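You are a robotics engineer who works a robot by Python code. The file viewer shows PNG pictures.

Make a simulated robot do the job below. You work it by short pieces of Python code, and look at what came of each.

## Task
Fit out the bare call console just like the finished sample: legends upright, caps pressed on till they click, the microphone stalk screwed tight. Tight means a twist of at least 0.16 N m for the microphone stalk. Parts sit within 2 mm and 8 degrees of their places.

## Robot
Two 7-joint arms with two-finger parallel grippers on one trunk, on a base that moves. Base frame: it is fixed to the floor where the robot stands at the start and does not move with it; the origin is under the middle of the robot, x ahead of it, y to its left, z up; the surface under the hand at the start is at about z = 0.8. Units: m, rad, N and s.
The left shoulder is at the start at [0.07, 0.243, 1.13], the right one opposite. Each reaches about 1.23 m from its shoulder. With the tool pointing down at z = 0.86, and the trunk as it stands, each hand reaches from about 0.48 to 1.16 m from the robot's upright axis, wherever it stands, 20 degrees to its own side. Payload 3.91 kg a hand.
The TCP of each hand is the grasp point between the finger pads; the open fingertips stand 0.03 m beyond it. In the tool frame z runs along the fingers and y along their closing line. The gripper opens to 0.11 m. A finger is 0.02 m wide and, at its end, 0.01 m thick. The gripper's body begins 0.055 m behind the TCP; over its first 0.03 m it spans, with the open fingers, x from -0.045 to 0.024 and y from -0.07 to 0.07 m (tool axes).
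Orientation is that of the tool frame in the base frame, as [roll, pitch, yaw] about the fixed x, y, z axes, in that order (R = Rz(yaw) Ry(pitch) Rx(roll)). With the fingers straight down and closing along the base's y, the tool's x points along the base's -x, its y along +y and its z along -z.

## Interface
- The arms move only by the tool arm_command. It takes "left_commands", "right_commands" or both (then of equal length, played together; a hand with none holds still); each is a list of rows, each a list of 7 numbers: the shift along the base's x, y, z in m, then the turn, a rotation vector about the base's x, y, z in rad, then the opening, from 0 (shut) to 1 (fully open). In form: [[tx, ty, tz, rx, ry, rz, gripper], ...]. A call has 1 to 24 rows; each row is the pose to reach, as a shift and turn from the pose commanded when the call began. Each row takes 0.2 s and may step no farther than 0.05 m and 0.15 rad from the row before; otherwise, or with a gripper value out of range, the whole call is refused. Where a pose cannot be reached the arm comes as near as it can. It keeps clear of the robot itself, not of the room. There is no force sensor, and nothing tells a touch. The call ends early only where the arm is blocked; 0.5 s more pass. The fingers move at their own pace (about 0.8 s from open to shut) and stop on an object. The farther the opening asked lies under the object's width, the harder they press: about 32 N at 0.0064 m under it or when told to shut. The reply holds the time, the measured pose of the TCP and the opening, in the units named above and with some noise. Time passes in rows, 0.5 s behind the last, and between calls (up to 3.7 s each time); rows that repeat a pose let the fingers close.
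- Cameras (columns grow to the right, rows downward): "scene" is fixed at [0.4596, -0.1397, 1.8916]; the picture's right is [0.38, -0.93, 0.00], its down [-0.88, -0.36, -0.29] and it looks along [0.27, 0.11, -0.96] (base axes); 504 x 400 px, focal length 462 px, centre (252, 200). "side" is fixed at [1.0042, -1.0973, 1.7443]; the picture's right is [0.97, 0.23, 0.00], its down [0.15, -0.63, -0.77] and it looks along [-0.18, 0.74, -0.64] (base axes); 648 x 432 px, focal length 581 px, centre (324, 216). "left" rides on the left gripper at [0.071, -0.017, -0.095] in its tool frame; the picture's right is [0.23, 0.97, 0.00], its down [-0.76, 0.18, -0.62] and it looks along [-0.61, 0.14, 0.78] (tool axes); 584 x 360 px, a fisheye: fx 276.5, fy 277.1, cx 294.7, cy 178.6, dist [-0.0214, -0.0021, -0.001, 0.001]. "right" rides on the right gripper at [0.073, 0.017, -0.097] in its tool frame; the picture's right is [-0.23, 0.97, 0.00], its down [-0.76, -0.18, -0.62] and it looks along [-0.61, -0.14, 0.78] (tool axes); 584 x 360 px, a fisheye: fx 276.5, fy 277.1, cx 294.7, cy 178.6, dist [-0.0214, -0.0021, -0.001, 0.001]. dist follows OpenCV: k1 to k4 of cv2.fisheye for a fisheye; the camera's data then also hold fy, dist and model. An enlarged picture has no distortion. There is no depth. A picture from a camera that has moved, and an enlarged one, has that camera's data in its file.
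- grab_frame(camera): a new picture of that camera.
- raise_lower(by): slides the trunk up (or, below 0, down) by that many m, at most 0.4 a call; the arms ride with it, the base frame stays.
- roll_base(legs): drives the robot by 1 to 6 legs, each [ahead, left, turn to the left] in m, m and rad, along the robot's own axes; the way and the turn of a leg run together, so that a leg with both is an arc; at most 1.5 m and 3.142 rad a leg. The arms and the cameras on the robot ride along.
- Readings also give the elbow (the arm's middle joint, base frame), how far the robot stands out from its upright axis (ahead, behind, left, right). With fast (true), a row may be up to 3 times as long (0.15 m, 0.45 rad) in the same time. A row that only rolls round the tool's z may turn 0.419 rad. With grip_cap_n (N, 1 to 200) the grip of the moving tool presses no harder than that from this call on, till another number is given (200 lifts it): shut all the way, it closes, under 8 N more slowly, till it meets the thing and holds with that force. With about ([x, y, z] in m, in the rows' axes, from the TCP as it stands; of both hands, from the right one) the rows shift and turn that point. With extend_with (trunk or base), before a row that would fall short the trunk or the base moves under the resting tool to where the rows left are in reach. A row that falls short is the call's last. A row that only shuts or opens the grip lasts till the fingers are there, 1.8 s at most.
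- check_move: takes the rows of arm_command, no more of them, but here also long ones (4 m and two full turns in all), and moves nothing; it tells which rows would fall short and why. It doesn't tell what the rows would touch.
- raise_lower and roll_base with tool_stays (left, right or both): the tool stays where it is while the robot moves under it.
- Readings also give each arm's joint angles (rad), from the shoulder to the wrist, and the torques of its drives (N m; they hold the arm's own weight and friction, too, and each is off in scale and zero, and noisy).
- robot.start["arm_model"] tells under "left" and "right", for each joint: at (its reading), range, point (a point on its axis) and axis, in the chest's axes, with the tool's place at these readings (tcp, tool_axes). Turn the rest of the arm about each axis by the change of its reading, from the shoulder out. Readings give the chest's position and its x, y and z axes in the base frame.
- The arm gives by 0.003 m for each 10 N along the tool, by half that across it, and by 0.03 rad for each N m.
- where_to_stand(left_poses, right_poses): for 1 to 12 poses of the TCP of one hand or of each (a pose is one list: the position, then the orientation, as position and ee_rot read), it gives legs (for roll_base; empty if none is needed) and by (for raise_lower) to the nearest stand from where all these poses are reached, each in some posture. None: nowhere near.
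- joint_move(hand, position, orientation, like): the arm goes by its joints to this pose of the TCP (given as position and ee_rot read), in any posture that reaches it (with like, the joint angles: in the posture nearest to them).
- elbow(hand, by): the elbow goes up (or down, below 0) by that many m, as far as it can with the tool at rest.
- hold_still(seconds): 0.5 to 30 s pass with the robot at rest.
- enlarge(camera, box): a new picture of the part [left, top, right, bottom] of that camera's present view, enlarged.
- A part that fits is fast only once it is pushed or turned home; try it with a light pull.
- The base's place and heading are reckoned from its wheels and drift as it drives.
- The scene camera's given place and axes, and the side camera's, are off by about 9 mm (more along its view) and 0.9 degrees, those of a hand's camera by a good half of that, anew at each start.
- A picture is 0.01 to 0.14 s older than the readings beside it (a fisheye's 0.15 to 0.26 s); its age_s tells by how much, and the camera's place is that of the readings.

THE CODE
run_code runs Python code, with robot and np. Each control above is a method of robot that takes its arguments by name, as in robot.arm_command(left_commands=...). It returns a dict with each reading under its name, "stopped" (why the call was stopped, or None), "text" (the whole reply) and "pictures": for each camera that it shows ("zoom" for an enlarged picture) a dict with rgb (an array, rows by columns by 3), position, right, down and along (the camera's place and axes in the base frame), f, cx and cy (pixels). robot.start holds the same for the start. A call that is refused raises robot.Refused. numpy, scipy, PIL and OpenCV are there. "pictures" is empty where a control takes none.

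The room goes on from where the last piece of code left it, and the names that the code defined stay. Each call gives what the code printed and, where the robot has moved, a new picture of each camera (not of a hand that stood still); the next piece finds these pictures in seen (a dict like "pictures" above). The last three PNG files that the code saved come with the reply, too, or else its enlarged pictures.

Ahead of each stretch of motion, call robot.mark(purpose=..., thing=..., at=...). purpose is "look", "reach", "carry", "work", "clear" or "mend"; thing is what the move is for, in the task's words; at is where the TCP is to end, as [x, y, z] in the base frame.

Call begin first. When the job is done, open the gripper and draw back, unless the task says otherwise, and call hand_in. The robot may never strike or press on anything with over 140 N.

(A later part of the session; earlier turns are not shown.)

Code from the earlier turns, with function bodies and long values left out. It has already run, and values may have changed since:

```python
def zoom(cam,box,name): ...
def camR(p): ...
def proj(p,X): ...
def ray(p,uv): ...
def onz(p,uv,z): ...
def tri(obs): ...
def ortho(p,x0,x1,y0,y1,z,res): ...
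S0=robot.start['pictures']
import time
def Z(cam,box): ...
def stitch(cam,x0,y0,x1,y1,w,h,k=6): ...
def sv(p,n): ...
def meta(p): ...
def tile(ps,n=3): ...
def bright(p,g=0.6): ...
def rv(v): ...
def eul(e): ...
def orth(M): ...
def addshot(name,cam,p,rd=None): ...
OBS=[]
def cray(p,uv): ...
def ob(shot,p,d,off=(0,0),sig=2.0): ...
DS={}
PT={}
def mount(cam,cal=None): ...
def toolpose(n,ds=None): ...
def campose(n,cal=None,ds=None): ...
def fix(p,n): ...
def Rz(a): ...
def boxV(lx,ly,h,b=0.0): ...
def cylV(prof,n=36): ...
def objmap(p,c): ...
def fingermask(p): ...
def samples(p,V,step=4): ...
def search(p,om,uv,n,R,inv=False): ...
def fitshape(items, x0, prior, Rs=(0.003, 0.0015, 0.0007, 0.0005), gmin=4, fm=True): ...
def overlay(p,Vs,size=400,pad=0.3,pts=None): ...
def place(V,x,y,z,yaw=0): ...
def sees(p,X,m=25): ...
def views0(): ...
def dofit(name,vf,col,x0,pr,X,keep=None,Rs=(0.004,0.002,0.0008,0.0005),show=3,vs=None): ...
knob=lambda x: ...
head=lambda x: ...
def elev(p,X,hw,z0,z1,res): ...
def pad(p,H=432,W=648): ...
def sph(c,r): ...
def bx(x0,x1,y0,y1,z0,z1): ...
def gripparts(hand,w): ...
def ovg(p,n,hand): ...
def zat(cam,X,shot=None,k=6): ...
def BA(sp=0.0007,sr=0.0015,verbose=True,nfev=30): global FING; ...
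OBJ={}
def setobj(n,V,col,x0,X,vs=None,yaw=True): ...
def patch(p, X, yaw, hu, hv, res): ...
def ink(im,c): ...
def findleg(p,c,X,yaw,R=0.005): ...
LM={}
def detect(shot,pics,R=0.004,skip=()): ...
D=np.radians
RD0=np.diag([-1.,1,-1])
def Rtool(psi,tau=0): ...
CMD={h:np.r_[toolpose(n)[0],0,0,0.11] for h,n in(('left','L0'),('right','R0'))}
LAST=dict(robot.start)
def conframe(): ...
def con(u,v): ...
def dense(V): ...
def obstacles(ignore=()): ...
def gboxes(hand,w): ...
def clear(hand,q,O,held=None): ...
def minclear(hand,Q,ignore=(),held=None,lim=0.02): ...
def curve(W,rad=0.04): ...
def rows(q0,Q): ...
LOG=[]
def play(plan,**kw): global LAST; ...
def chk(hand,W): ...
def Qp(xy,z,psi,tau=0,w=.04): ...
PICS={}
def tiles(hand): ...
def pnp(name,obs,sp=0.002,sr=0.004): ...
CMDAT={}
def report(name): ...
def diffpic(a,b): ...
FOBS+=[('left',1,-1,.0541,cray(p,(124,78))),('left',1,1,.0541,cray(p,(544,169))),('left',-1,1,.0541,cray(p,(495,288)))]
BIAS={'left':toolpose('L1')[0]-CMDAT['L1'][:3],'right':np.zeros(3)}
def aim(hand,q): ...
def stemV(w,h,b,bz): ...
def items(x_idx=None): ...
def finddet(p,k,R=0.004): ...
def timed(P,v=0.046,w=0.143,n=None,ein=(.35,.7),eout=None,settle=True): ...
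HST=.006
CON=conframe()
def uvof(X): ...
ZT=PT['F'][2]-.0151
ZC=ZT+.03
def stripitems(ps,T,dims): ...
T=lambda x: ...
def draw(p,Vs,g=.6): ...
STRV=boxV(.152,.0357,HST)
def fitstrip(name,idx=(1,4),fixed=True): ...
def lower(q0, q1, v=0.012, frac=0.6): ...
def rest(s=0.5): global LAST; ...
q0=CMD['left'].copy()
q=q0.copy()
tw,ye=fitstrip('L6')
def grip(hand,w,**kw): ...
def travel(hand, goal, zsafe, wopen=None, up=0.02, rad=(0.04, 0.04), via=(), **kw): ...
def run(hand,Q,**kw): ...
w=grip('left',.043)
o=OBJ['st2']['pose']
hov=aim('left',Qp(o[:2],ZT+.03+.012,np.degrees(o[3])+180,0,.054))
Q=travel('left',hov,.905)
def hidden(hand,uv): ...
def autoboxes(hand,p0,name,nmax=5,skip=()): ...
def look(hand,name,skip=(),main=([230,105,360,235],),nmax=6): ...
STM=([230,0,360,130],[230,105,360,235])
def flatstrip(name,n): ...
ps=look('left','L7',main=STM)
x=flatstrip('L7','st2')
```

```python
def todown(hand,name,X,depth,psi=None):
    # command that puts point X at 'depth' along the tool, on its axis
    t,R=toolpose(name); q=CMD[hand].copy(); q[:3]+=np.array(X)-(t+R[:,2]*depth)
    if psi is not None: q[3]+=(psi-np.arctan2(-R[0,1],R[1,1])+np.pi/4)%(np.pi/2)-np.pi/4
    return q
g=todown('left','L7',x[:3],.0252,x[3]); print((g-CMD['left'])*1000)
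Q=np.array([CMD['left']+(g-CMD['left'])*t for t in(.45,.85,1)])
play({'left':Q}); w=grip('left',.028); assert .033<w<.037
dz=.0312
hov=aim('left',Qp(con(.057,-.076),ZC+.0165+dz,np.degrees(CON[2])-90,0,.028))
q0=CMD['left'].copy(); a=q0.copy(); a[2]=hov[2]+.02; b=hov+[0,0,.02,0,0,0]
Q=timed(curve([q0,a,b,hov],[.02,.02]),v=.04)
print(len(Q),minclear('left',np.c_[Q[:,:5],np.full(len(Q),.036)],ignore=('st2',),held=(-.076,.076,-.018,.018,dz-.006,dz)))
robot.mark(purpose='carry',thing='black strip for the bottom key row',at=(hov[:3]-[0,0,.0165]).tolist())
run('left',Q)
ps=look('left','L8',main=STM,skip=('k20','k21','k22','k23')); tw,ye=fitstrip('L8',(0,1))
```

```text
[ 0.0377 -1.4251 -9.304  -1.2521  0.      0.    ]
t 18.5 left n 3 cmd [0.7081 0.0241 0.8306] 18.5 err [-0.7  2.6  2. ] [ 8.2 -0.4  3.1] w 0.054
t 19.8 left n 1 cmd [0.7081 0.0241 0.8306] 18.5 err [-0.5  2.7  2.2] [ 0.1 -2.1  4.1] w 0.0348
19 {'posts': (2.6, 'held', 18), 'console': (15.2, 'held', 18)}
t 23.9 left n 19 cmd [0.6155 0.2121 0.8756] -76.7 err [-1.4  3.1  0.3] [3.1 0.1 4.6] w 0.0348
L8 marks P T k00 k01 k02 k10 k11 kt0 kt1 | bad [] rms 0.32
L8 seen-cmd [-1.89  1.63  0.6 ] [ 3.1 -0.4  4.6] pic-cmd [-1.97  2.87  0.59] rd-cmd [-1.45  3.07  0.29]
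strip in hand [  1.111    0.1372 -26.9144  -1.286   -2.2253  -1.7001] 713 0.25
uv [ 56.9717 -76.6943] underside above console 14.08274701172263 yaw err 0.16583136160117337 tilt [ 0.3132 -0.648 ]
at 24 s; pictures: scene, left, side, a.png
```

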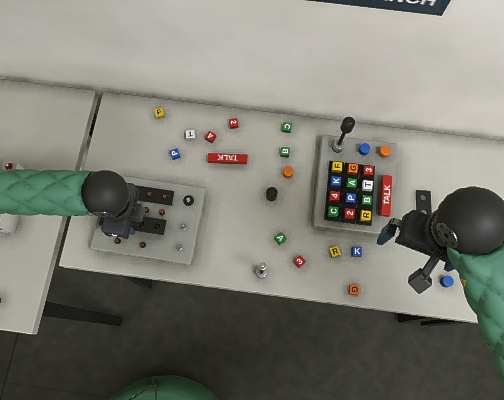

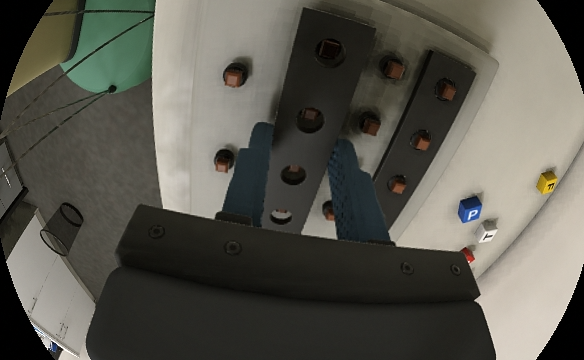

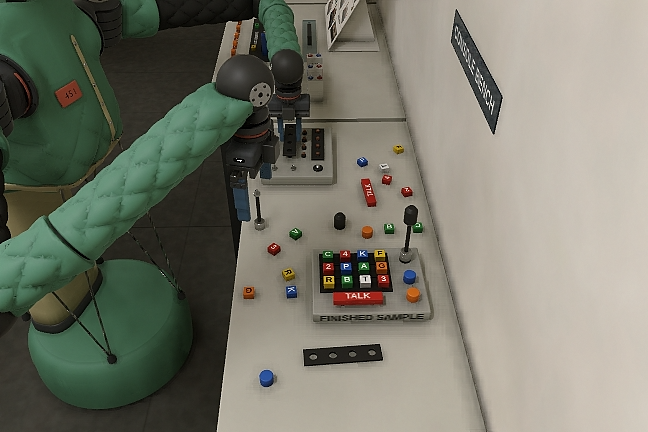

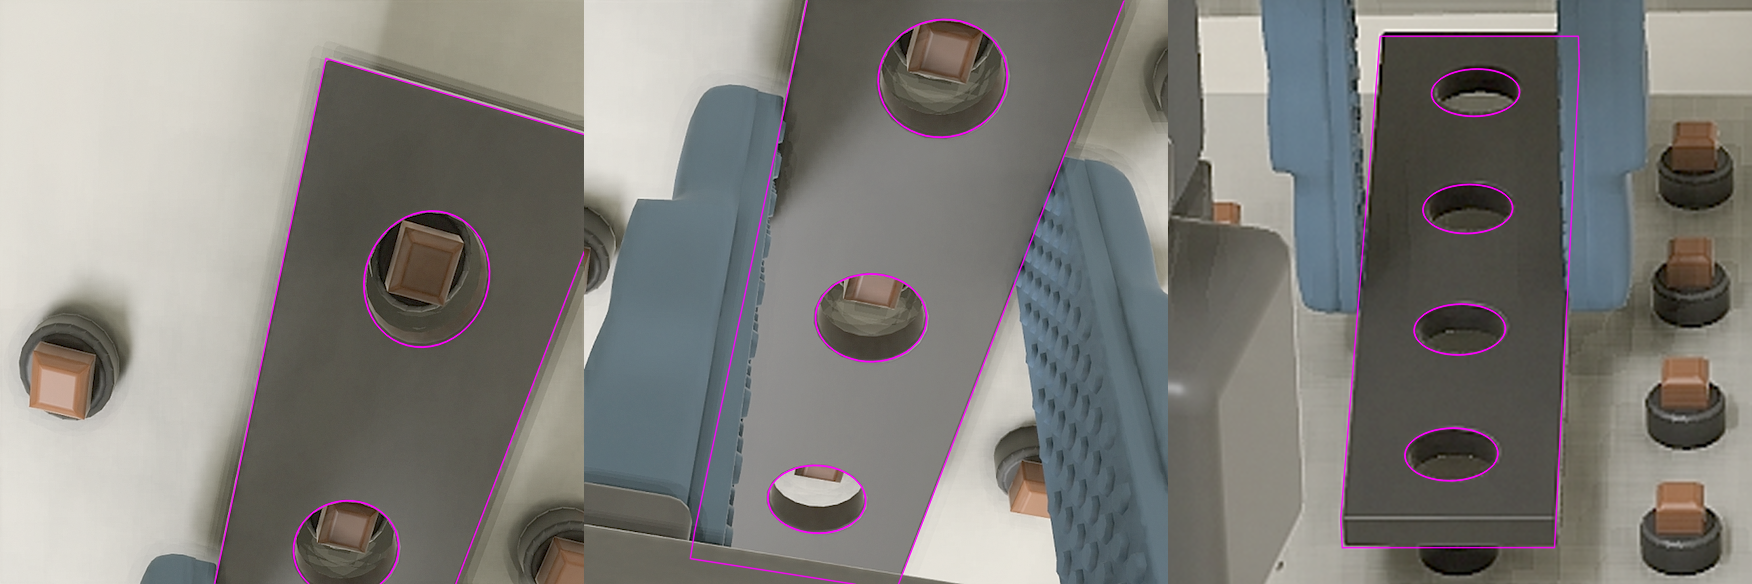

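```python
for c,r in LOG[4:]: print(r['t'],r['chest position'],r['chest axes'][2],r['left_joint angles'],r['left_joint torques'])
def seatstrip(hand,v,tw,ye,h,gain=1.,ts=(.3,.7,.93,1.)):
    q0=CMD[hand].copy(); q=q0.copy(); q[:2]+=gain*(con(.057,v)-tw[:2]); q[2]+=ZC+HST+h-tw[2]
    if abs(ye)>D(.3): q[3]-=ye*.7
    return play({hand:np.array([np.r_[q[:2],q0[2]+(q[2]-q0[2])*t,q[3:]] for t in ts])})
seatstrip('left',-.076,tw,ye,.0065,gain=.4)
ps=look('left','L9',main=STM); tw,ye=fitstrip('L9',(0,1))
if np.linalg.norm(con(.057,-.076)-tw[:2])<.0013:
    seatstrip('left',-.076,tw,ye,-.0005,gain=.7,ts=(.1,.5,.9,1.))
    ps=look('left','L10',main=STM); tw,ye=fitstrip('L10',(0,1))
```

```text
12.0 [0.0106, -0.0007, 1.1315] [0.0091, -0.0005, 1.0] [1.316, 0.93, -1.408, 2.026, 1.41, -1.593, -0.253] [41.58, 3.76, 18.46, 3.05, 0.06, -0.13, -0.23]
12.8 [0.0106, -0.0008, 1.1315] [0.0091, -0.0005, 1.0] [1.318, 0.93, -1.407, 2.026, 1.41, -1.595, -0.251] [41.45, 4.33, 18.14, 4.79, 0.25, -0.1, -0.24]
17.6 [0.0107, -0.0011, 1.1289] [0.0098, -0.0019, 1.0] [1.295, 0.56, -1.415, 1.892, 1.34, -1.651, 1.628] [49.82, 1.73, 19.07, 5.34, 0.49, -0.45, -0.26]
18.5 [0.0107, -0.0013, 1.1289] [0.0099, -0.002, 0.9999] [1.286, 0.559, -1.419, 1.888, 1.33, -1.646, 1.63] [48.99, 1.59, 18.55, 5.58, 0.41, 0.0, -0.28]
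19.8 [0.0107, -0.0012, 1.1289] [0.0098, -0.002, 0.9999] [1.285, 0.56, -1.417, 1.89, 1.33, -1.641, 1.628] [48.59, 0.75, 18.36, 6.27, 0.29, -0.3, -0.26]
23.9 [0.0103, -0.0007, 1.1321] [0.0088, -0.0005, 1.0] [1.325, 0.972, -1.414, 2.199, 1.421, -1.613, -0.122] [38.0, 5.47, 17.07, 3.78, 0.47, -0.03, -0.19]
t 25.1 left n 4 cmd [0.6158 0.2122 0.868 ] -76.7 err [-0.6  1.   2. ] [2.8 1.3 4.6] w 0.0348
L9 marks P k00 k01 k02 k10 k11 k20 k21 kt0 | bad [] rms 0.47
L9 seen-cmd [-1.32  1.67  1.44] [2.5 0.8 4.6] pic-cmd [-0.59  0.75  0.81] rd-cmd [-0.62  1.02  1.97]
strip in hand [  1.1122   0.1188 -26.8864   0.4768  -1.7355  -1.8199] 666 0.27
uv [ 57.0905 -75.9065] underside above console 7.3706655722667325 yaw err 0.16020462289902182 tilt [-0.0903 -0.8765]
t 26.3 left n 4 cmd [0.6157 0.2122 0.8602] -76.7 err [-1.1  1.4  1.8] [ 0.6 -2.5  3.6] w 0.0348
L10 marks k00 k01 k02 k10 k11 k20 k21 k22 k23 kt0 kt1 | bad [] rms 0.5
L10 seen-cmd [-1.55  1.77  1.52] [-0.3 -2.2  5. ] pic-cmd [-0.81  3.19  2.17] rd-cmd [-1.14  1.37  1.84]
strip in hand [  1.0763   0.0902 -24.7394 -18.1158  23.034   -2.6091] 665 0.84
uv [ 56.9294 -76.1456] underside above console 1.7272481545875795 yaw err 0.13004655078512287 tilt [ 20.7993 -17.9033]
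at 26 s; pictures: scene, left, side, a.png
```

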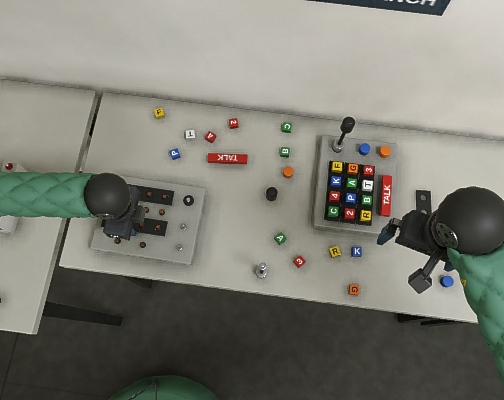

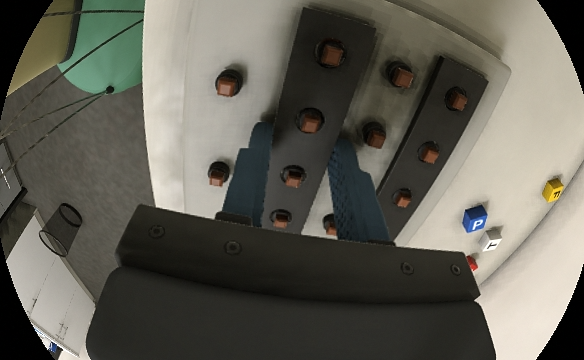

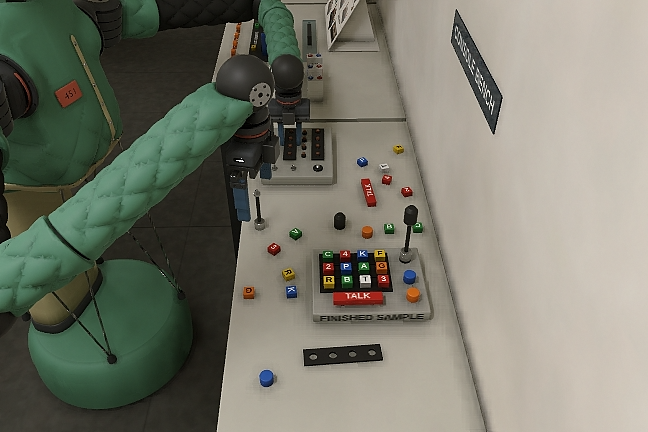

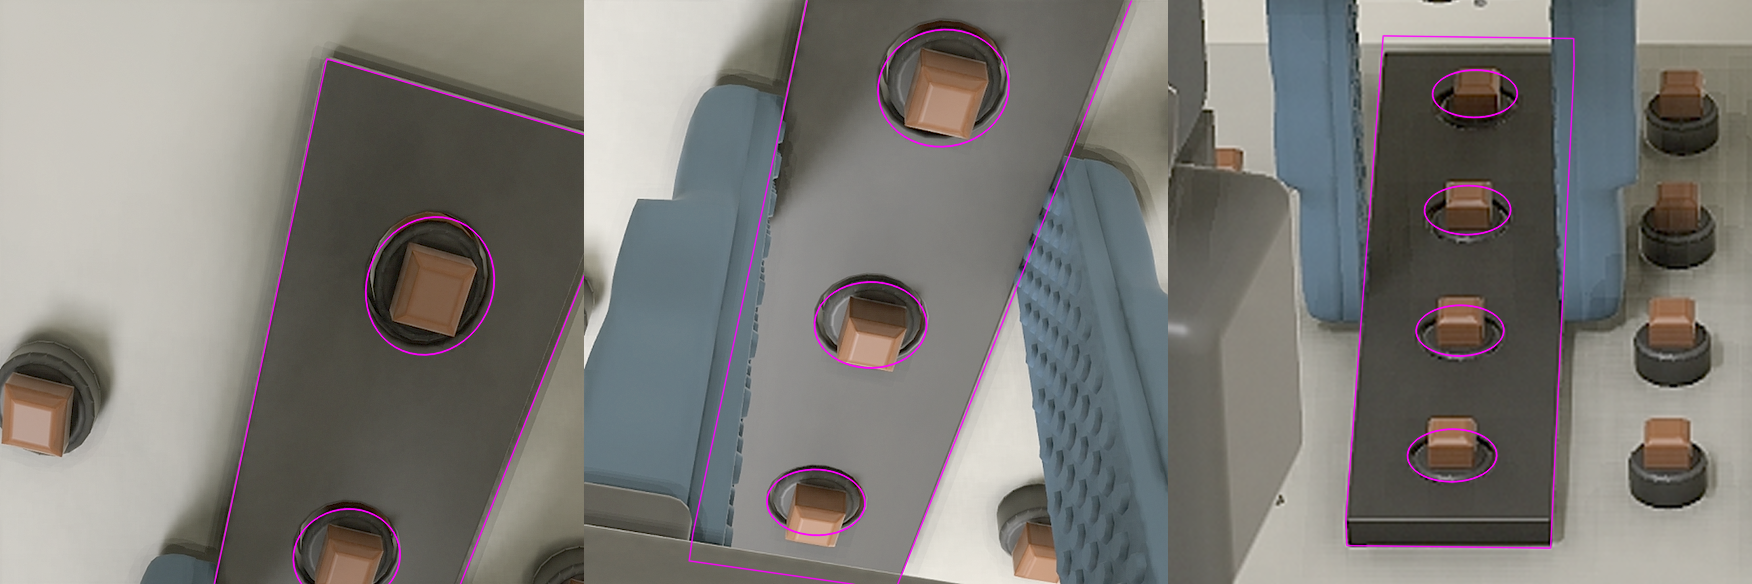

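```python
robot.mark(purpose='clear',thing='black strip for the bottom key row',at=(CMD['left'][:3]+[0,0,.04]).tolist())
w=grip('left',.043); assert w>.039
OBJ['st2']['pose']=np.r_[con(.057,-.076),ZC,CON[2]-np.pi/2]
BIAS['left']=np.array([-.0010,.0016,.0012])
def graspq(X,psi,tau=0,h=.0035,w=.036,up=0):
    # X: middle of the part's underside; h: fingertips above it
    q=Qp(X[:2],0,psi,tau,w); R=Rtool(q[3],q[4]); q[:3]=np.array(X[:3])+[0,0,h+.005+up]-.025*R[:,2]; return q
o=OBJ['F']['pose']; hov=aim('left',graspq([o[0],o[1],ZT],np.degrees(o[3]),12,.0045,up=.022))
Q=travel('left',hov,.905); print(len(Q),minclear('left',Q,lim=.03))
s3=OBJ['st3']['pose']; h3=Qp(s3[:2],ZT+.044,np.degrees(s3[3])+180,0,.054); pl=Qp(con(.057,-.038),.865,-76.7,0,.036)
W=[hov,hov,hov,hov]; WR=[h3,h3+[0,0,.09,0,0,0],pl+[0,0,.06,0,0,0],pl]
print(robot.check_move(left_commands=rows(CMD['left'],W),right_commands=rows(CMD['right'],WR))['text'])
```

```text
t 27.1 left n 1 cmd [0.6157 0.2122 0.8602] -76.7 err [-1.5  1.6  1.5] [ 0.1 -0.6  3.6] w 0.0431
21 {'st1': (28.0, 'tip', 0), 'st2': (11.1, 'tip', 0), 'console': (16.7, 'tip', 0), 'posts': (7.0, 'tip', 0), 'wall': (17.0, 'box', 16), 'F': (9.6, 'tip', 20)}
every row is in reach
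at 27 s; pictures: scene, left, side
```

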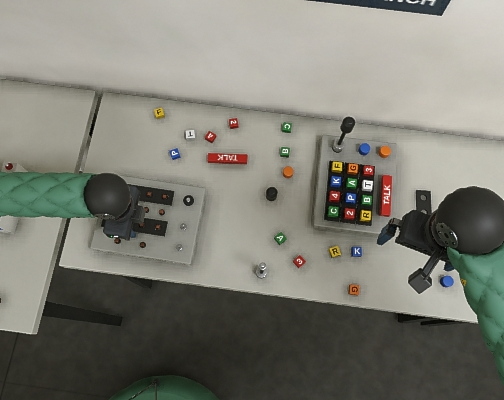

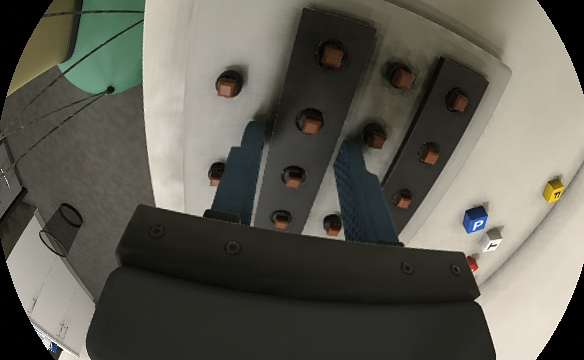

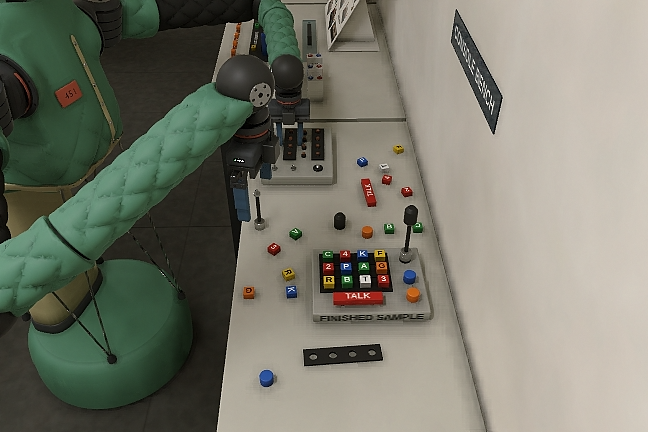

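```python
robot.mark(purpose='reach',thing='key cap F',at=(hov[:3]-[0,0,.022]).tolist())
run('left',Q)
ps=look('left','L11')
Q=timed(curve([CMD['right'],h3+[0,0,.09,0,0,0],h3],.09)); print(len(Q),minclear('right',Q,lim=.04))
robot.mark(purpose='reach',thing='black strip for the middle key row',at=(h3[:3]-[0,0,.013]).tolist())
run('right',Q)
STMR=([229,0,359,130],[229,105,359,235])
ps=look('right','R1',main=STMR); x=flatstrip('R1','st3'); sv(tile(PICS['R1'][:6],3),'b.png')
```

```text
t 31.7 left n 21 cmd [0.9065 0.2891 0.854 ] 39.9 err [-1.7  0.9  1.7] [-0.4 -5.  -1. ] w 0.037
L11 marks F | bad [] rms 0.06
L11 seen-cmd [-2.28  1.72  1.73] [-0.2 -4.3 -1.2] pic-cmd [-1.63  1.66  1.8 ] rd-cmd [-1.7   0.91  1.74]
13 {'st3': (12.0, 'tip', 12), 'sample': (33.2, 'finger', 12)}
t 35.4 right n 13 cmd [ 0.8955 -0.4257  0.8432] 18.1 err [-1.7  1.6  1.8] [ 1.2  1.4 -5. ] w 0.0539
R1 no marks
R1 seen-cmd [-1.77  1.21  2.39] [ 1.9  0.9 -4.9] pic-cmd [-1.89  0.79  2.99] rd-cmd [-1.66  1.63  1.79]
st3 [ 0.8946 -0.4264  0.8079 -2.8228] moved [-0.893 -0.653] 0.12682047416288098 239 0.55 in tool [-0.2732 -2.1241 37.7389]
at 35 s; pictures: scene, right, left, side, a.png, b.png
```

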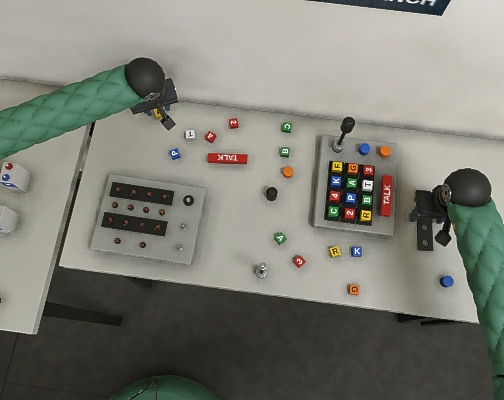

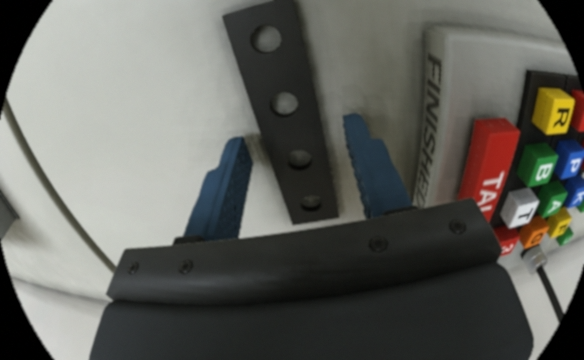

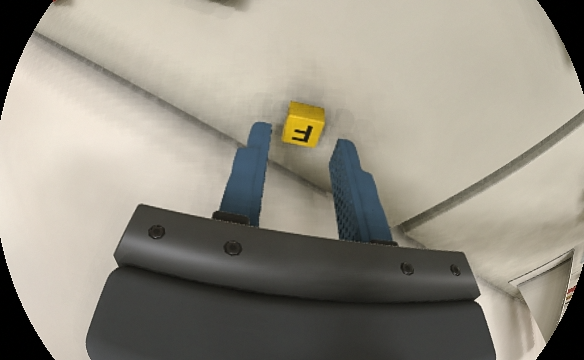

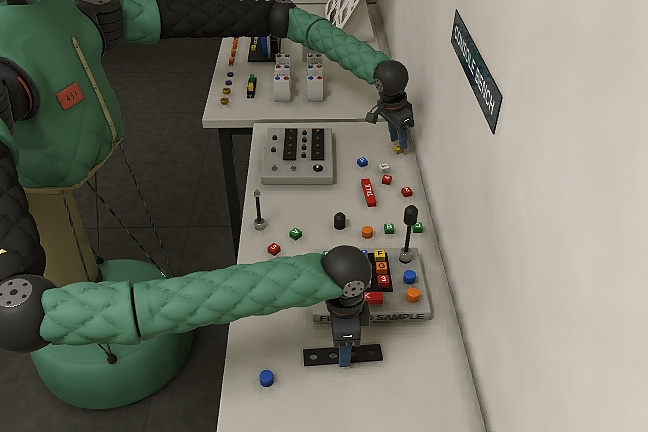

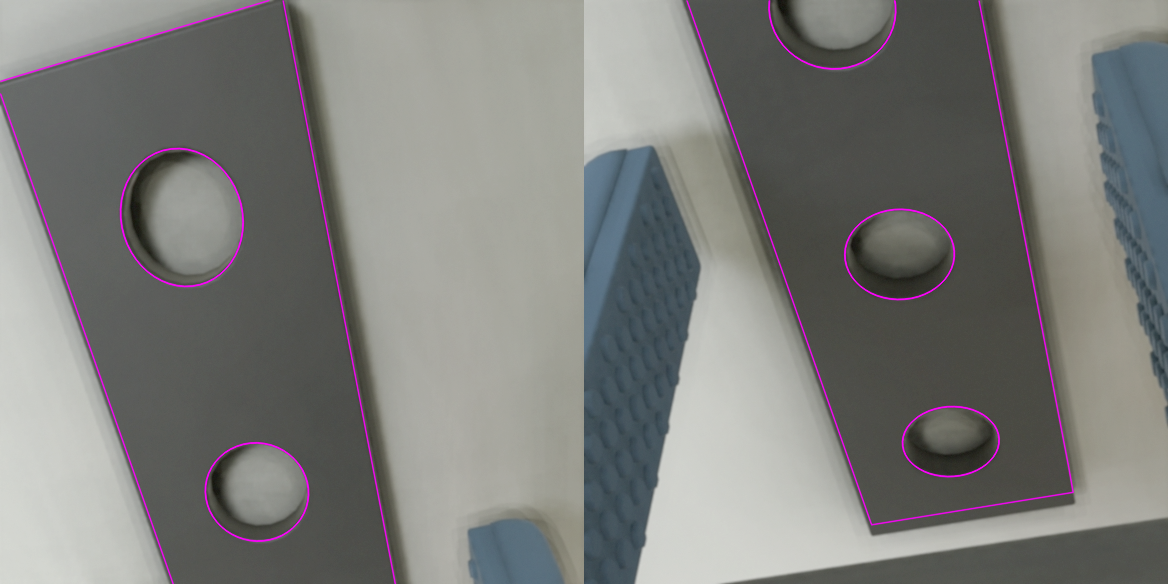

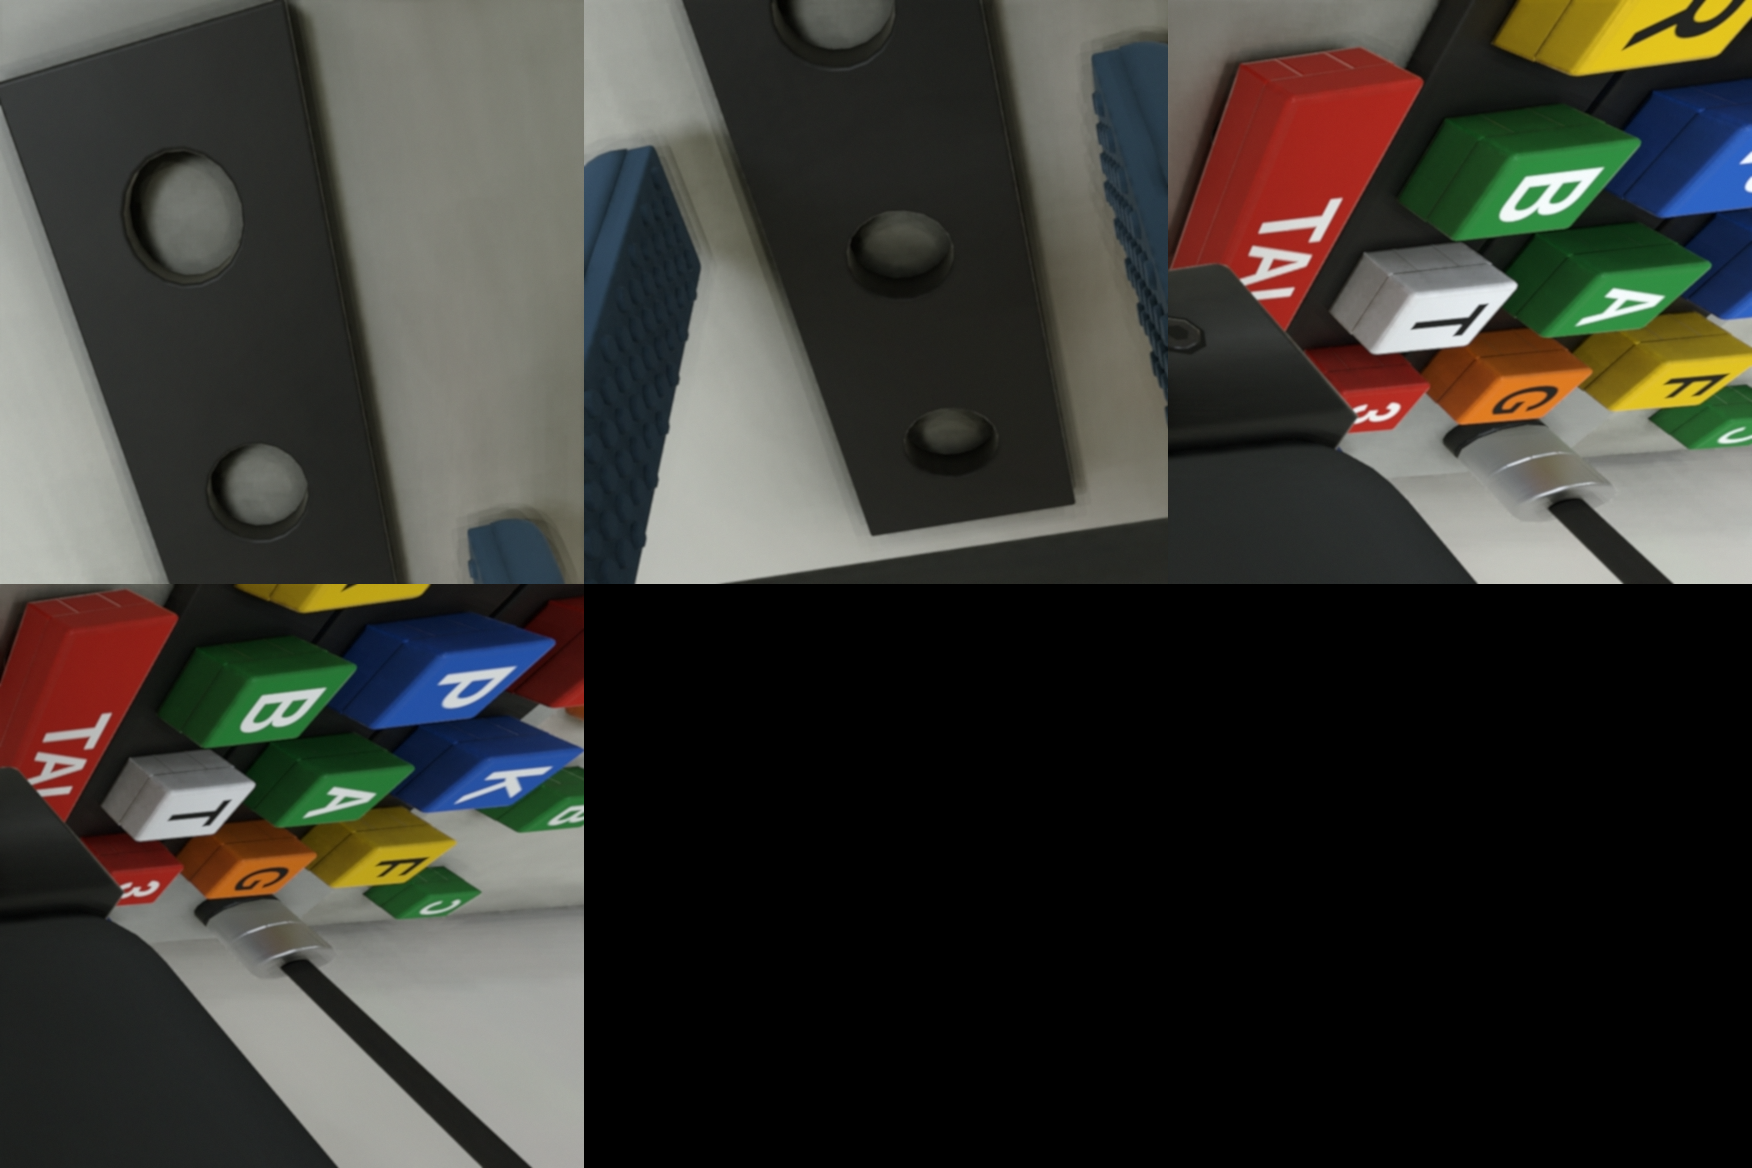

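```python
p=PICS['R1'][1]
FOBS+=[('right',1,-1,.054,cray(p,(70,146))),('right',-1,-1,.054,cray(p,(117,267))),('right',1,1,.054,cray(p,(509,53)))]
def detect(shot,pics,R=0.004,skip=()):
    out=[]; ps=[fix(p,shot) for p in pics]
    for k in LM:
        if k in skip: continue
        X=PT[k]; cand=[]; kind,c,yaw=LM[k]
        ext=place(boxV(.017,.058 if c=='TALK' else .017,0) if kind=='leg' else boxV(.011,.011,-.006),*X,yaw)
        for p in ps:
            dep=(X-p['position'])@p['along']
            if dep<0.03: continue
            sc=p['f']/dep; H,W=p['rgb'].shape[:2]; uv=proj(p,ext)
            if sc>1500 and uv.min()>4 and uv[:,0].max()<W-4 and uv[:,1].max()<H-4: cand.append((sc,p))
        for sc,p in sorted(cand,key=lambda t:-t[0])[:2]:
            Y=finddet(p,k,R*(2 if kind=='leg' else 1))
            if Y is not None:
                v=Y-p['position']; dist=np.linalg.norm(v); out.append((shot,k,camR(p)@v/dist,max(0.00008,0.3/sc)/dist)); break
    return out
PICS['R1']+=[Z('right',[500,70,584,170])]
obs=detect('R1',PICS['R1'],R=.005); print([o[1] for o in obs]); print(pnp('R1',obs)); obs=detect('R1',PICS['R1'],R=.002); print([o[1] for o in obs]); OBS.extend(obs)
t0=time.time(); res=BA(); print(time.time()-t0); CON=conframe(); ZT=PT['F'][2]-.0151; ZC=ZT+.03; print(CON,ZT,PT['k00']); report('R1')
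x=flatstrip('R1','st3')
```

```text
['K', 'sK', 'sF', 'sP', 'sA', 'sG', 'sR', 'sB', 'sT']
[0.0448 0.0794 0.1509 0.2034 0.351  0.2747 0.3262 0.4225 0.5049]
['sK', 'sF', 'sP', 'sA', 'sG', 'sR', 'sB', 'sT']
rms 0.5639239334048458 worst [('scene', 'k23', 4.0), ('L0', 'k20', 2.7), ('L0', 'k21', 2.6), ('scene', 'k21', 1.7), ('L0', 'k11', 1.4), ('L0', 'k02', 1.3)]
scene [ 6.5743  3.0204  0.7083 -5.2737 -8.6988 -1.0207]
side [ 3.2115  2.4865 -5.2207 10.5679 -8.5239 -1.3582]
left [  9.8618  -5.7002 -10.1709   3.0577   1.5132   3.936 ]
right [ 3.2018  0.2743 -5.2069 -0.961   0.2757  4.5842]
L0 [ 0.3568  0.4753  0.2414  0.1322  0.0824 -0.2727]
R0 [-0.6902 -0.0107 -0.2798 -0.0215 -0.1005  1.0639]
L1 [ 0.4017  0.0636 -0.6722 -0.4029 -0.642   0.0685]
L2b [ 0.9186 -0.9258  1.4981 -0.4189  0.0164 -1.1244]
L3 [-0.0428  0.6389  0.6366 -0.3419  1.232  -0.4336]
L4 [ 0.2739  0.0841 -0.1032  0.3628 -0.35    0.4126]
L5 [ 0.0303  0.1411 -0.2733  0.0534 -0.4841  0.5449]
L6 [-0.5532 -0.7925  0.4906  1.0588 -0.33    2.137 ]
L7 [-0.5045  0.3266 -0.2509 -0.1667  0.3345 -1.8064]
L8 [ 0.1489 -1.16    0.3728 -0.5455 -0.8631 -0.5431]
L9 [-0.4044  0.9499  0.256  -0.1023  0.314   0.1388]
L10 [-0.2743 -0.3422 -0.2566 -0.5281  0.448   0.4259]
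L11 [-0.2973  0.345   0.0691  0.0643  0.0533  0.0124]
R1 [ 0.6585 -0.0933 -2.3856 -1.1762 -0.0035  0.2068]
fing [0.0097 0.03   0.0007]
3.207453489303589
[0.676  0.2859 0.2304] 0.7996005467498822 [0.676  0.2859 0.842 ]
R1 seen-cmd [-1.11  1.12  0.  ] [ 0.8  0.9 -4.7] pic-cmd [-1.89  0.79  2.99] rd-cmd [-1.66  1.63  1.79]
st3 [ 0.8953 -0.4266  0.8052 -2.8231] moved [-0.1225 -0.8387] 0.11041758509159584 238 0.56 in tool [-0.3648 -2.2044 38.006 ]
at 35 s; pictures: a.png
```

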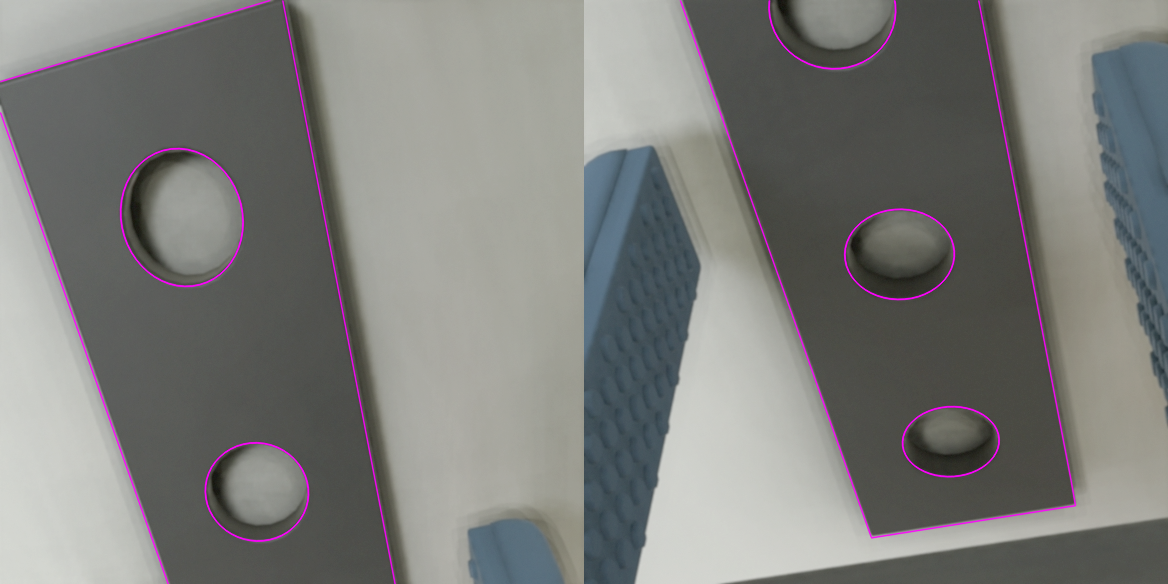

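```python
g=todown('right','R1',x[:3],.0257,x[3]); print((g-CMD['right'])*1000)
Q=np.array([CMD['right']+(g-CMD['right'])*t for t in(.4,.8,.96,1)])
play({'right':Q})
ps=look('right','R2',main=STMR); x=flatstrip('R2','st3')
t,R=toolpose('R2'); dep=((x[:3]-t)@R)[2]
if dep<.0274:
    w=grip('right',.028); assert .033<w<.037
```

```text
[  1.013   -1.9769 -12.3084   6.6661   0.       0.    ]
t 36.5 right n 4 cmd [ 0.8965 -0.4277  0.8309] 18.5 err [-0.6  0.3  2.1] [ 5.   2.7 -1.7] w 0.0539
R2 marks sF sA sG sB sT s3 | bad [] rms 0.23
R2 seen-cmd [-1.58  1.48  2.73] [ 3.   2.7 -2.3] pic-cmd [-0.52 -0.43  3.58] rd-cmd [-0.57  0.31  2.1 ]
st3 [ 0.8954 -0.4264  0.8049 -2.8223] moved [-0.0152 -0.6788] 0.1548847256497996 277 0.5 in tool [-0.5149 -0.4563 28.7328]
at 37 s; pictures: scene, right, side, a.png
```

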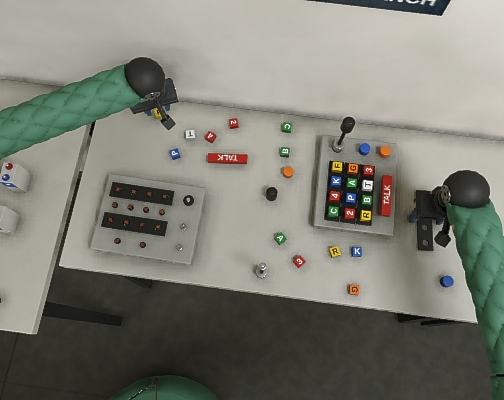

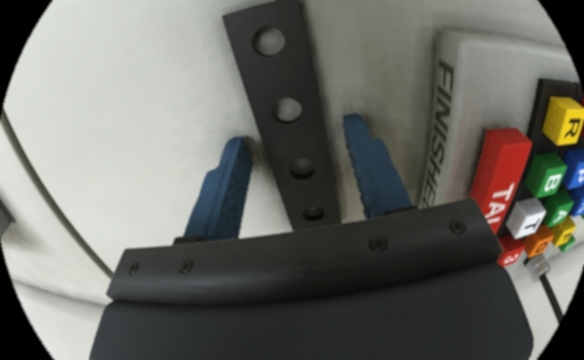

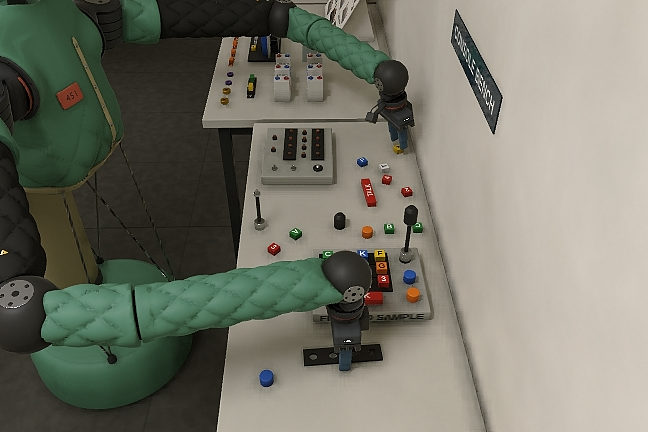

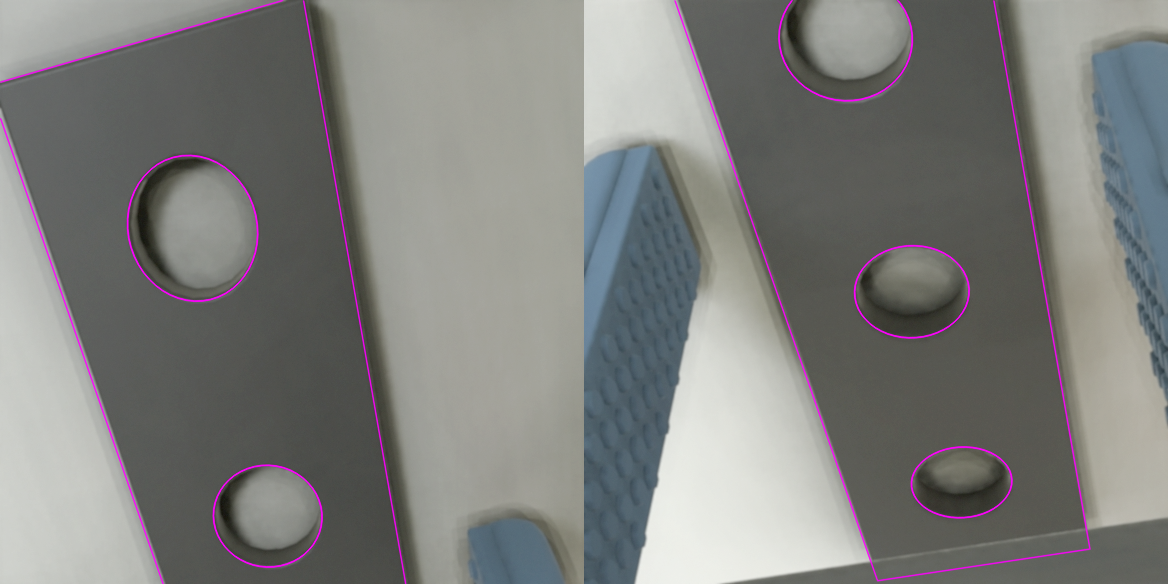

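```python
def timed(P,v=0.046,w=0.143,n=None,ein=(.35,.7),tail=(.028,.016,.008,.0035,.0012,.0002)):
    d=np.diff(P,axis=0); s=np.r_[0,np.cumsum(np.maximum(np.maximum(np.linalg.norm(d[:,:3],axis=1)/v,np.hypot(d[:,3],d[:,4])/w),1e-9))]
    eout=[x/v for x in tail if x<v]
    def prof(n):
        p=np.ones(n)
        for i,e in enumerate(ein[:n]): p[i]=min(p[i],e)
        for i,e in enumerate(eout[::-1][:n]): p[n-1-i]=min(p[n-1-i],e)
        return p
    m=1
    while prof(m).sum()<s[-1]: m+=1
    m=max(m,n or 0); p=np.cumsum(prof(m)); p=p/p[-1]*s[-1]
    return np.array([np.interp(p,s,P[:,k]) for k in range(6)]).T
BIAS['right']=np.array([-.0012,.001,.0024])
q=CMD['right'].copy(); q[2]-=.002; play({'right':np.array([q])})
w=grip('right',.028); assert .033<w<.037
dz=.0325
hov=aim('right',Qp(con(.057,-.038),ZC+.0165+dz,np.degrees(CON[2])-90,0,.028))
q0=CMD['right'].copy(); a=q0.copy(); a[2]=.925; b=hov.copy(); b[2]=.915
m=q0+(hov-q0)*.45; m[:3]=[.775,-.13,.945]
Q=timed(curve([q0,a,m,b,hov],[.045,.12,.025]),v=.049)
print(len(Q),minclear('right',np.c_[Q[:,:5],np.full(len(Q),.036)],ignore=('st3',),held=(-.076,.076,-.018,.018,dz-.006,dz),lim=.05))
print(robot.check_move(right_commands=rows(CMD['right'],Q[-24:]))['text'])
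```

```text
t 37.2 right n 1 cmd [ 0.8965 -0.4277  0.8289] 18.5 err [-2.3  0.7  3.1] [ 5.   2.7 -1.7] w 0.0539
t 37.7 right n 1 cmd [ 0.8965 -0.4277  0.8289] 18.5 err [-2.7  0.7  2.9] [-3.1  1.1 -3.7] w 0.0347
23 {'sample': (44.6, 'finger', 0), 'posts': (1.7, 'held', 22), 'st1': (8.5, 'held', 22), 'st2': (9.1, 'held', 22), 'console': (14.1, 'held', 22)}
every row is in reach
at 38 s; pictures: scene, right, side
```

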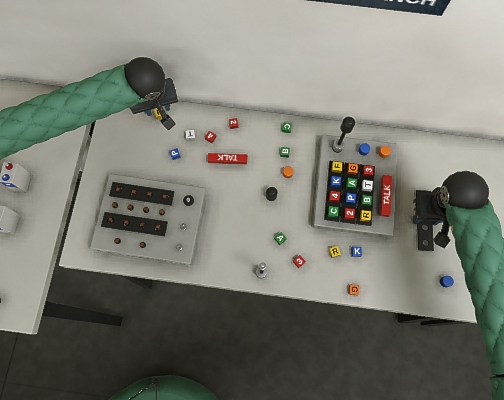

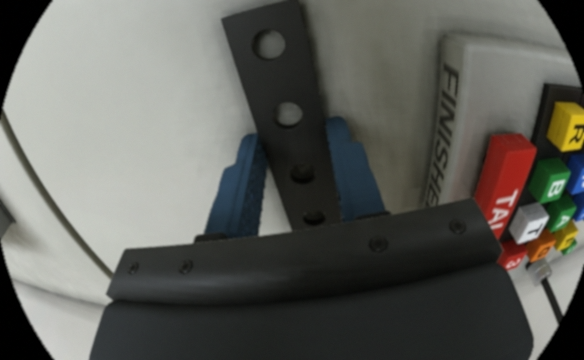

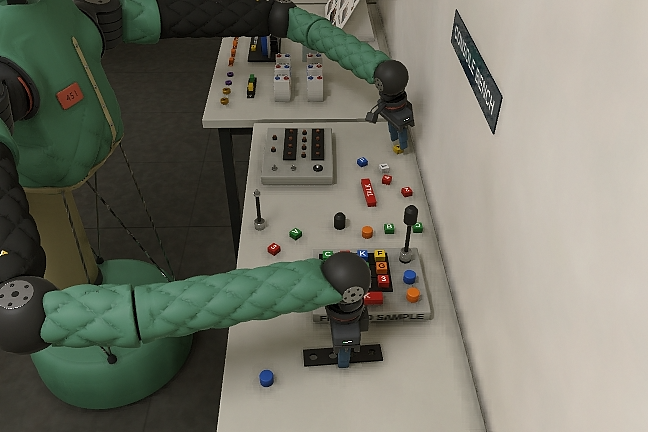

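```python
hov[2]+=.002
Q=timed(curve([q0,a,m,b,hov],[.045,.12,.025]),v=.049)
robot.mark(purpose='carry',thing='black strip for the middle key row',at=(hov[:3]-[0,0,.015]).tolist())
run('right',Q); print(LAST['right_elbow'],LAST['right_joint angles'])
ps=look('right','R3',main=STMR,skip=('k10','k11','k12','k13'))
def fitstrip(name,idx=(0,1),fixed=True,z0=-.0265):
    ps=[fix(PICS[name][i],name) for i in idx]; t,R=toolpose(name); Rs=R@RD0
    T=lambda x:(Rs@rv(x[3:6]),t+Rs@x[:3])
    it=stripitems(ps,T,lambda x:(.1518,.0357,HST,.00786)); n=9
    zb=zat('side',t-[0,0,.025]) 
    if fixed: it+=[(zb,it[0][1],'k')]
    x,inf=fitshape(it,[0,0,z0,0,0,0],[.003,.0005,.002,.003,.006,.006],(.002,.001,.0005,.0003),gmin=2.)
    Rw,tw=T(x); print('strip in hand',x*1000,inf['n'],inf['med'])
    ye=(np.arctan2(Rw[1,0],Rw[0,0])-CON[2]+np.pi)%np.pi-np.pi/2
    print('uv',uvof(tw)*1000,'underside above console',(tw[2]-HST-ZC)*1000,'yaw err',np.degrees(ye),'tilt',Rw[:2,2]*1000)
    Vs=[i[1](x) for i in it[:n]]; zz=dict(zb);zz['rgb']=bright(zb)
    sv(tile([draw(p,Vs) for p in ps[:2]]+[overlay(zz,Vs,584,.1)],3),'a.png'); return tw,ye
tw,ye=fitstrip('R3',fixed=False)
```

```text
t 43.3 right n 23 cmd [0.6532 0.2208 0.8782] -76.8 err [-0.2  0.2  1.1] [-1.1 -4.   1.8] w 0.0348
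[0.6025, -0.2775, 1.0294] [1.372, 0.134, -1.456, 1.721, -1.766, 1.682, -0.239]
R3 marks 4 2 P T k00 k01 k20 k21 kt0 kt1 | bad [] rms 0.39
R3 seen-cmd [-0.8   2.54  1.84] [-1.2 -1.   2.4] pic-cmd [0.52 0.33 1.21] rd-cmd [-0.23  0.23  1.1 ]
strip in hand [  0.3575   0.5714 -22.8862  -0.0739  14.7409  -7.8787] 586 0.38
uv [ 55.9756 -36.6744] underside above console 21.5575187683974 yaw err -0.31061533007476677 tilt [  2.4076 -13.1554]
at 43 s; pictures: scene, right, side, a.png
```

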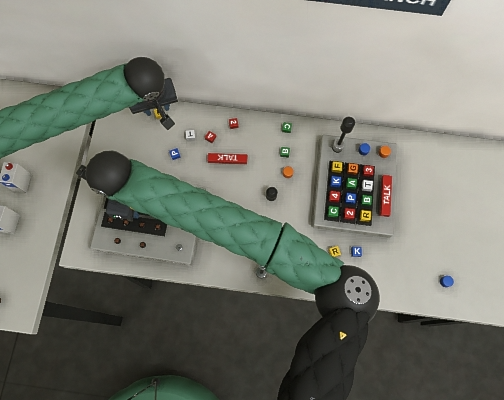

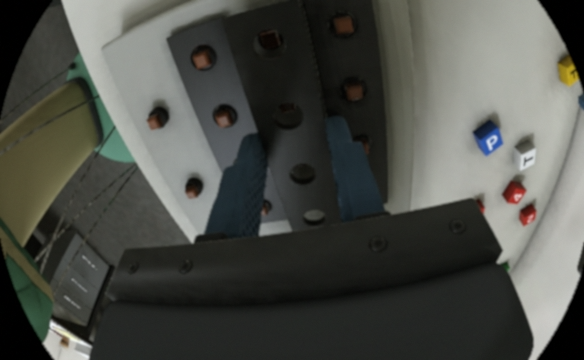

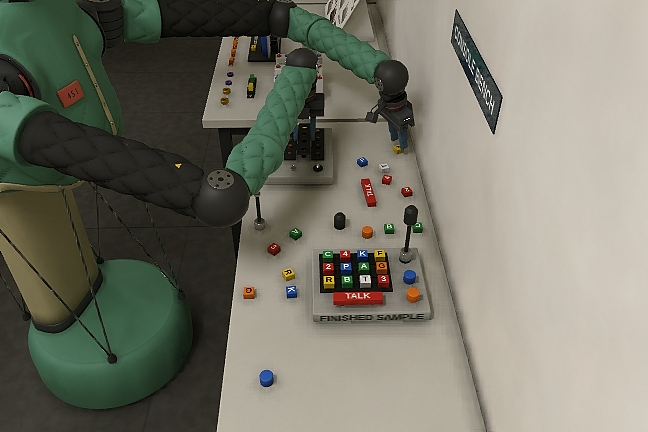

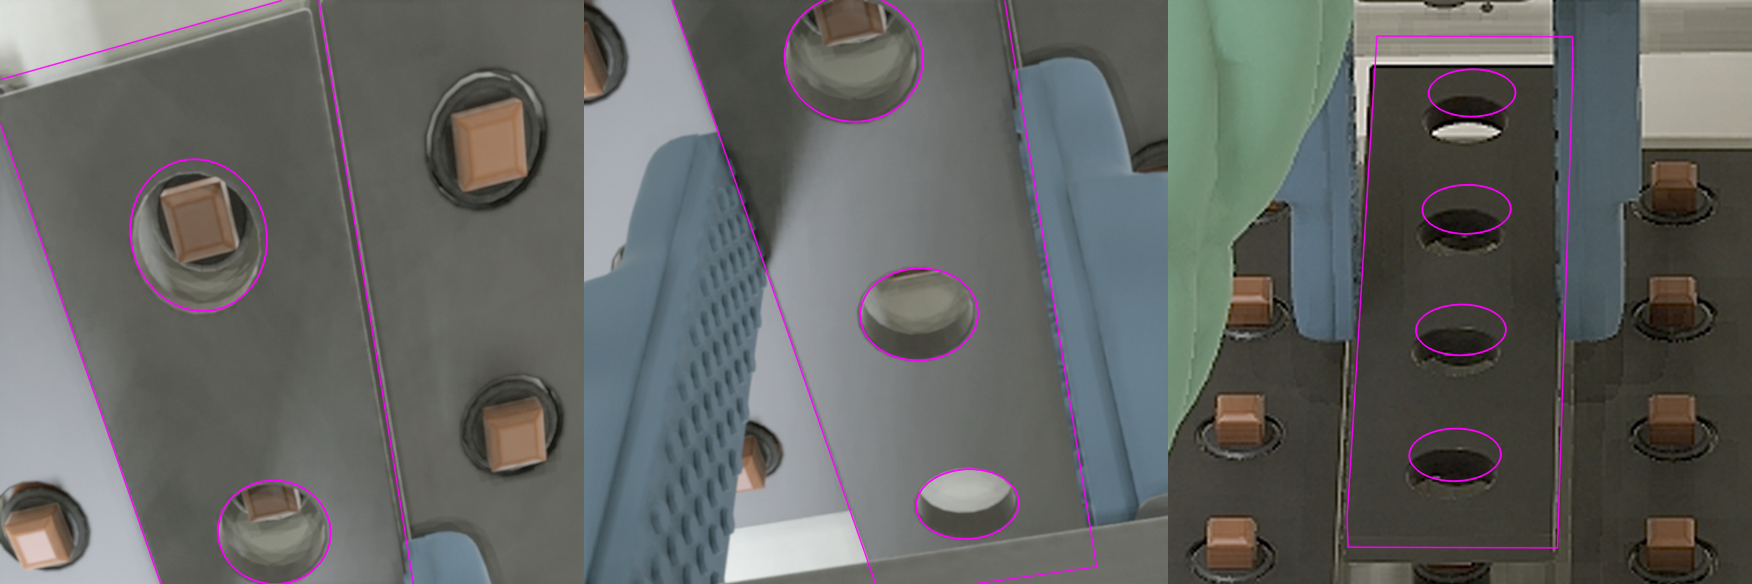

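```python
def fitstrip2(name,x0):
    ps=[fix(PICS[name][i],name) for i in (0,1)]; t,R=toolpose(name); Rs=R@RD0
    T=lambda x:(Rs@rv(x[3:6]),t+Rs@x[:3])
    it=stripitems(ps,T,lambda x:(.1518,.0357,HST,.00786)); Vf=[i[1] for i in it[:9]]
    ends=lambda X:(abs((X-t)@Rs[:,1])<.016)&((X-t)@Rs[:,0]<0)
    use=[i for i in it if len(i)>3]+[(ps[0],it[0][1],'k',ends)]
    zb=zat('side',t-[0,0,.025]); use+=[(zb,it[0][1],'k',ends)]
    x,inf=fitshape(use,x0,[.002,.0005,.001,.002,.004,.006],(.001,.0006,.0003),gmin=1.5)
    Rw,tw=T(x); print('strip in hand',x*1000,inf['n'],inf['med'])
    ye=(np.arctan2(Rw[1,0],Rw[0,0])-CON[2]+np.pi)%np.pi-np.pi/2
    print('uv',uvof(tw)*1000,'underside above console',(tw[2]-HST-ZC)*1000,'yaw err',np.degrees(ye),'tilt',Rw[:2,2]*1000)
    Vs=[f(x) for f in Vf]; zz=dict(zb);zz['rgb']=bright(zb)
    sv(tile([draw(p,Vs) for p in ps[:2]]+[overlay(zz,Vs,584,.1)],3),'a.png'); return tw,ye,x
res=BA(verbose=False); CON=conframe(); report('R3')
tw,ye,xh=fitstrip2('R3',[.0008,0,-.0268,0,0,0])
```

```text
R3 seen-cmd [-0.76  2.28  1.62] [-1.2 -2.2  2.5] pic-cmd [0.52 0.33 1.21] rd-cmd [-0.23  0.23  1.1 ]
strip in hand [  1.0248   0.5213 -24.6504   0.0599  -3.2692  -5.14  ] 261 0.61
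uv [ 56.7473 -36.757 ] underside above console 19.570309682365505 yaw err -0.16106969663333548 tilt [-2.9786  4.3824]
at 43 s; pictures: a.png
```

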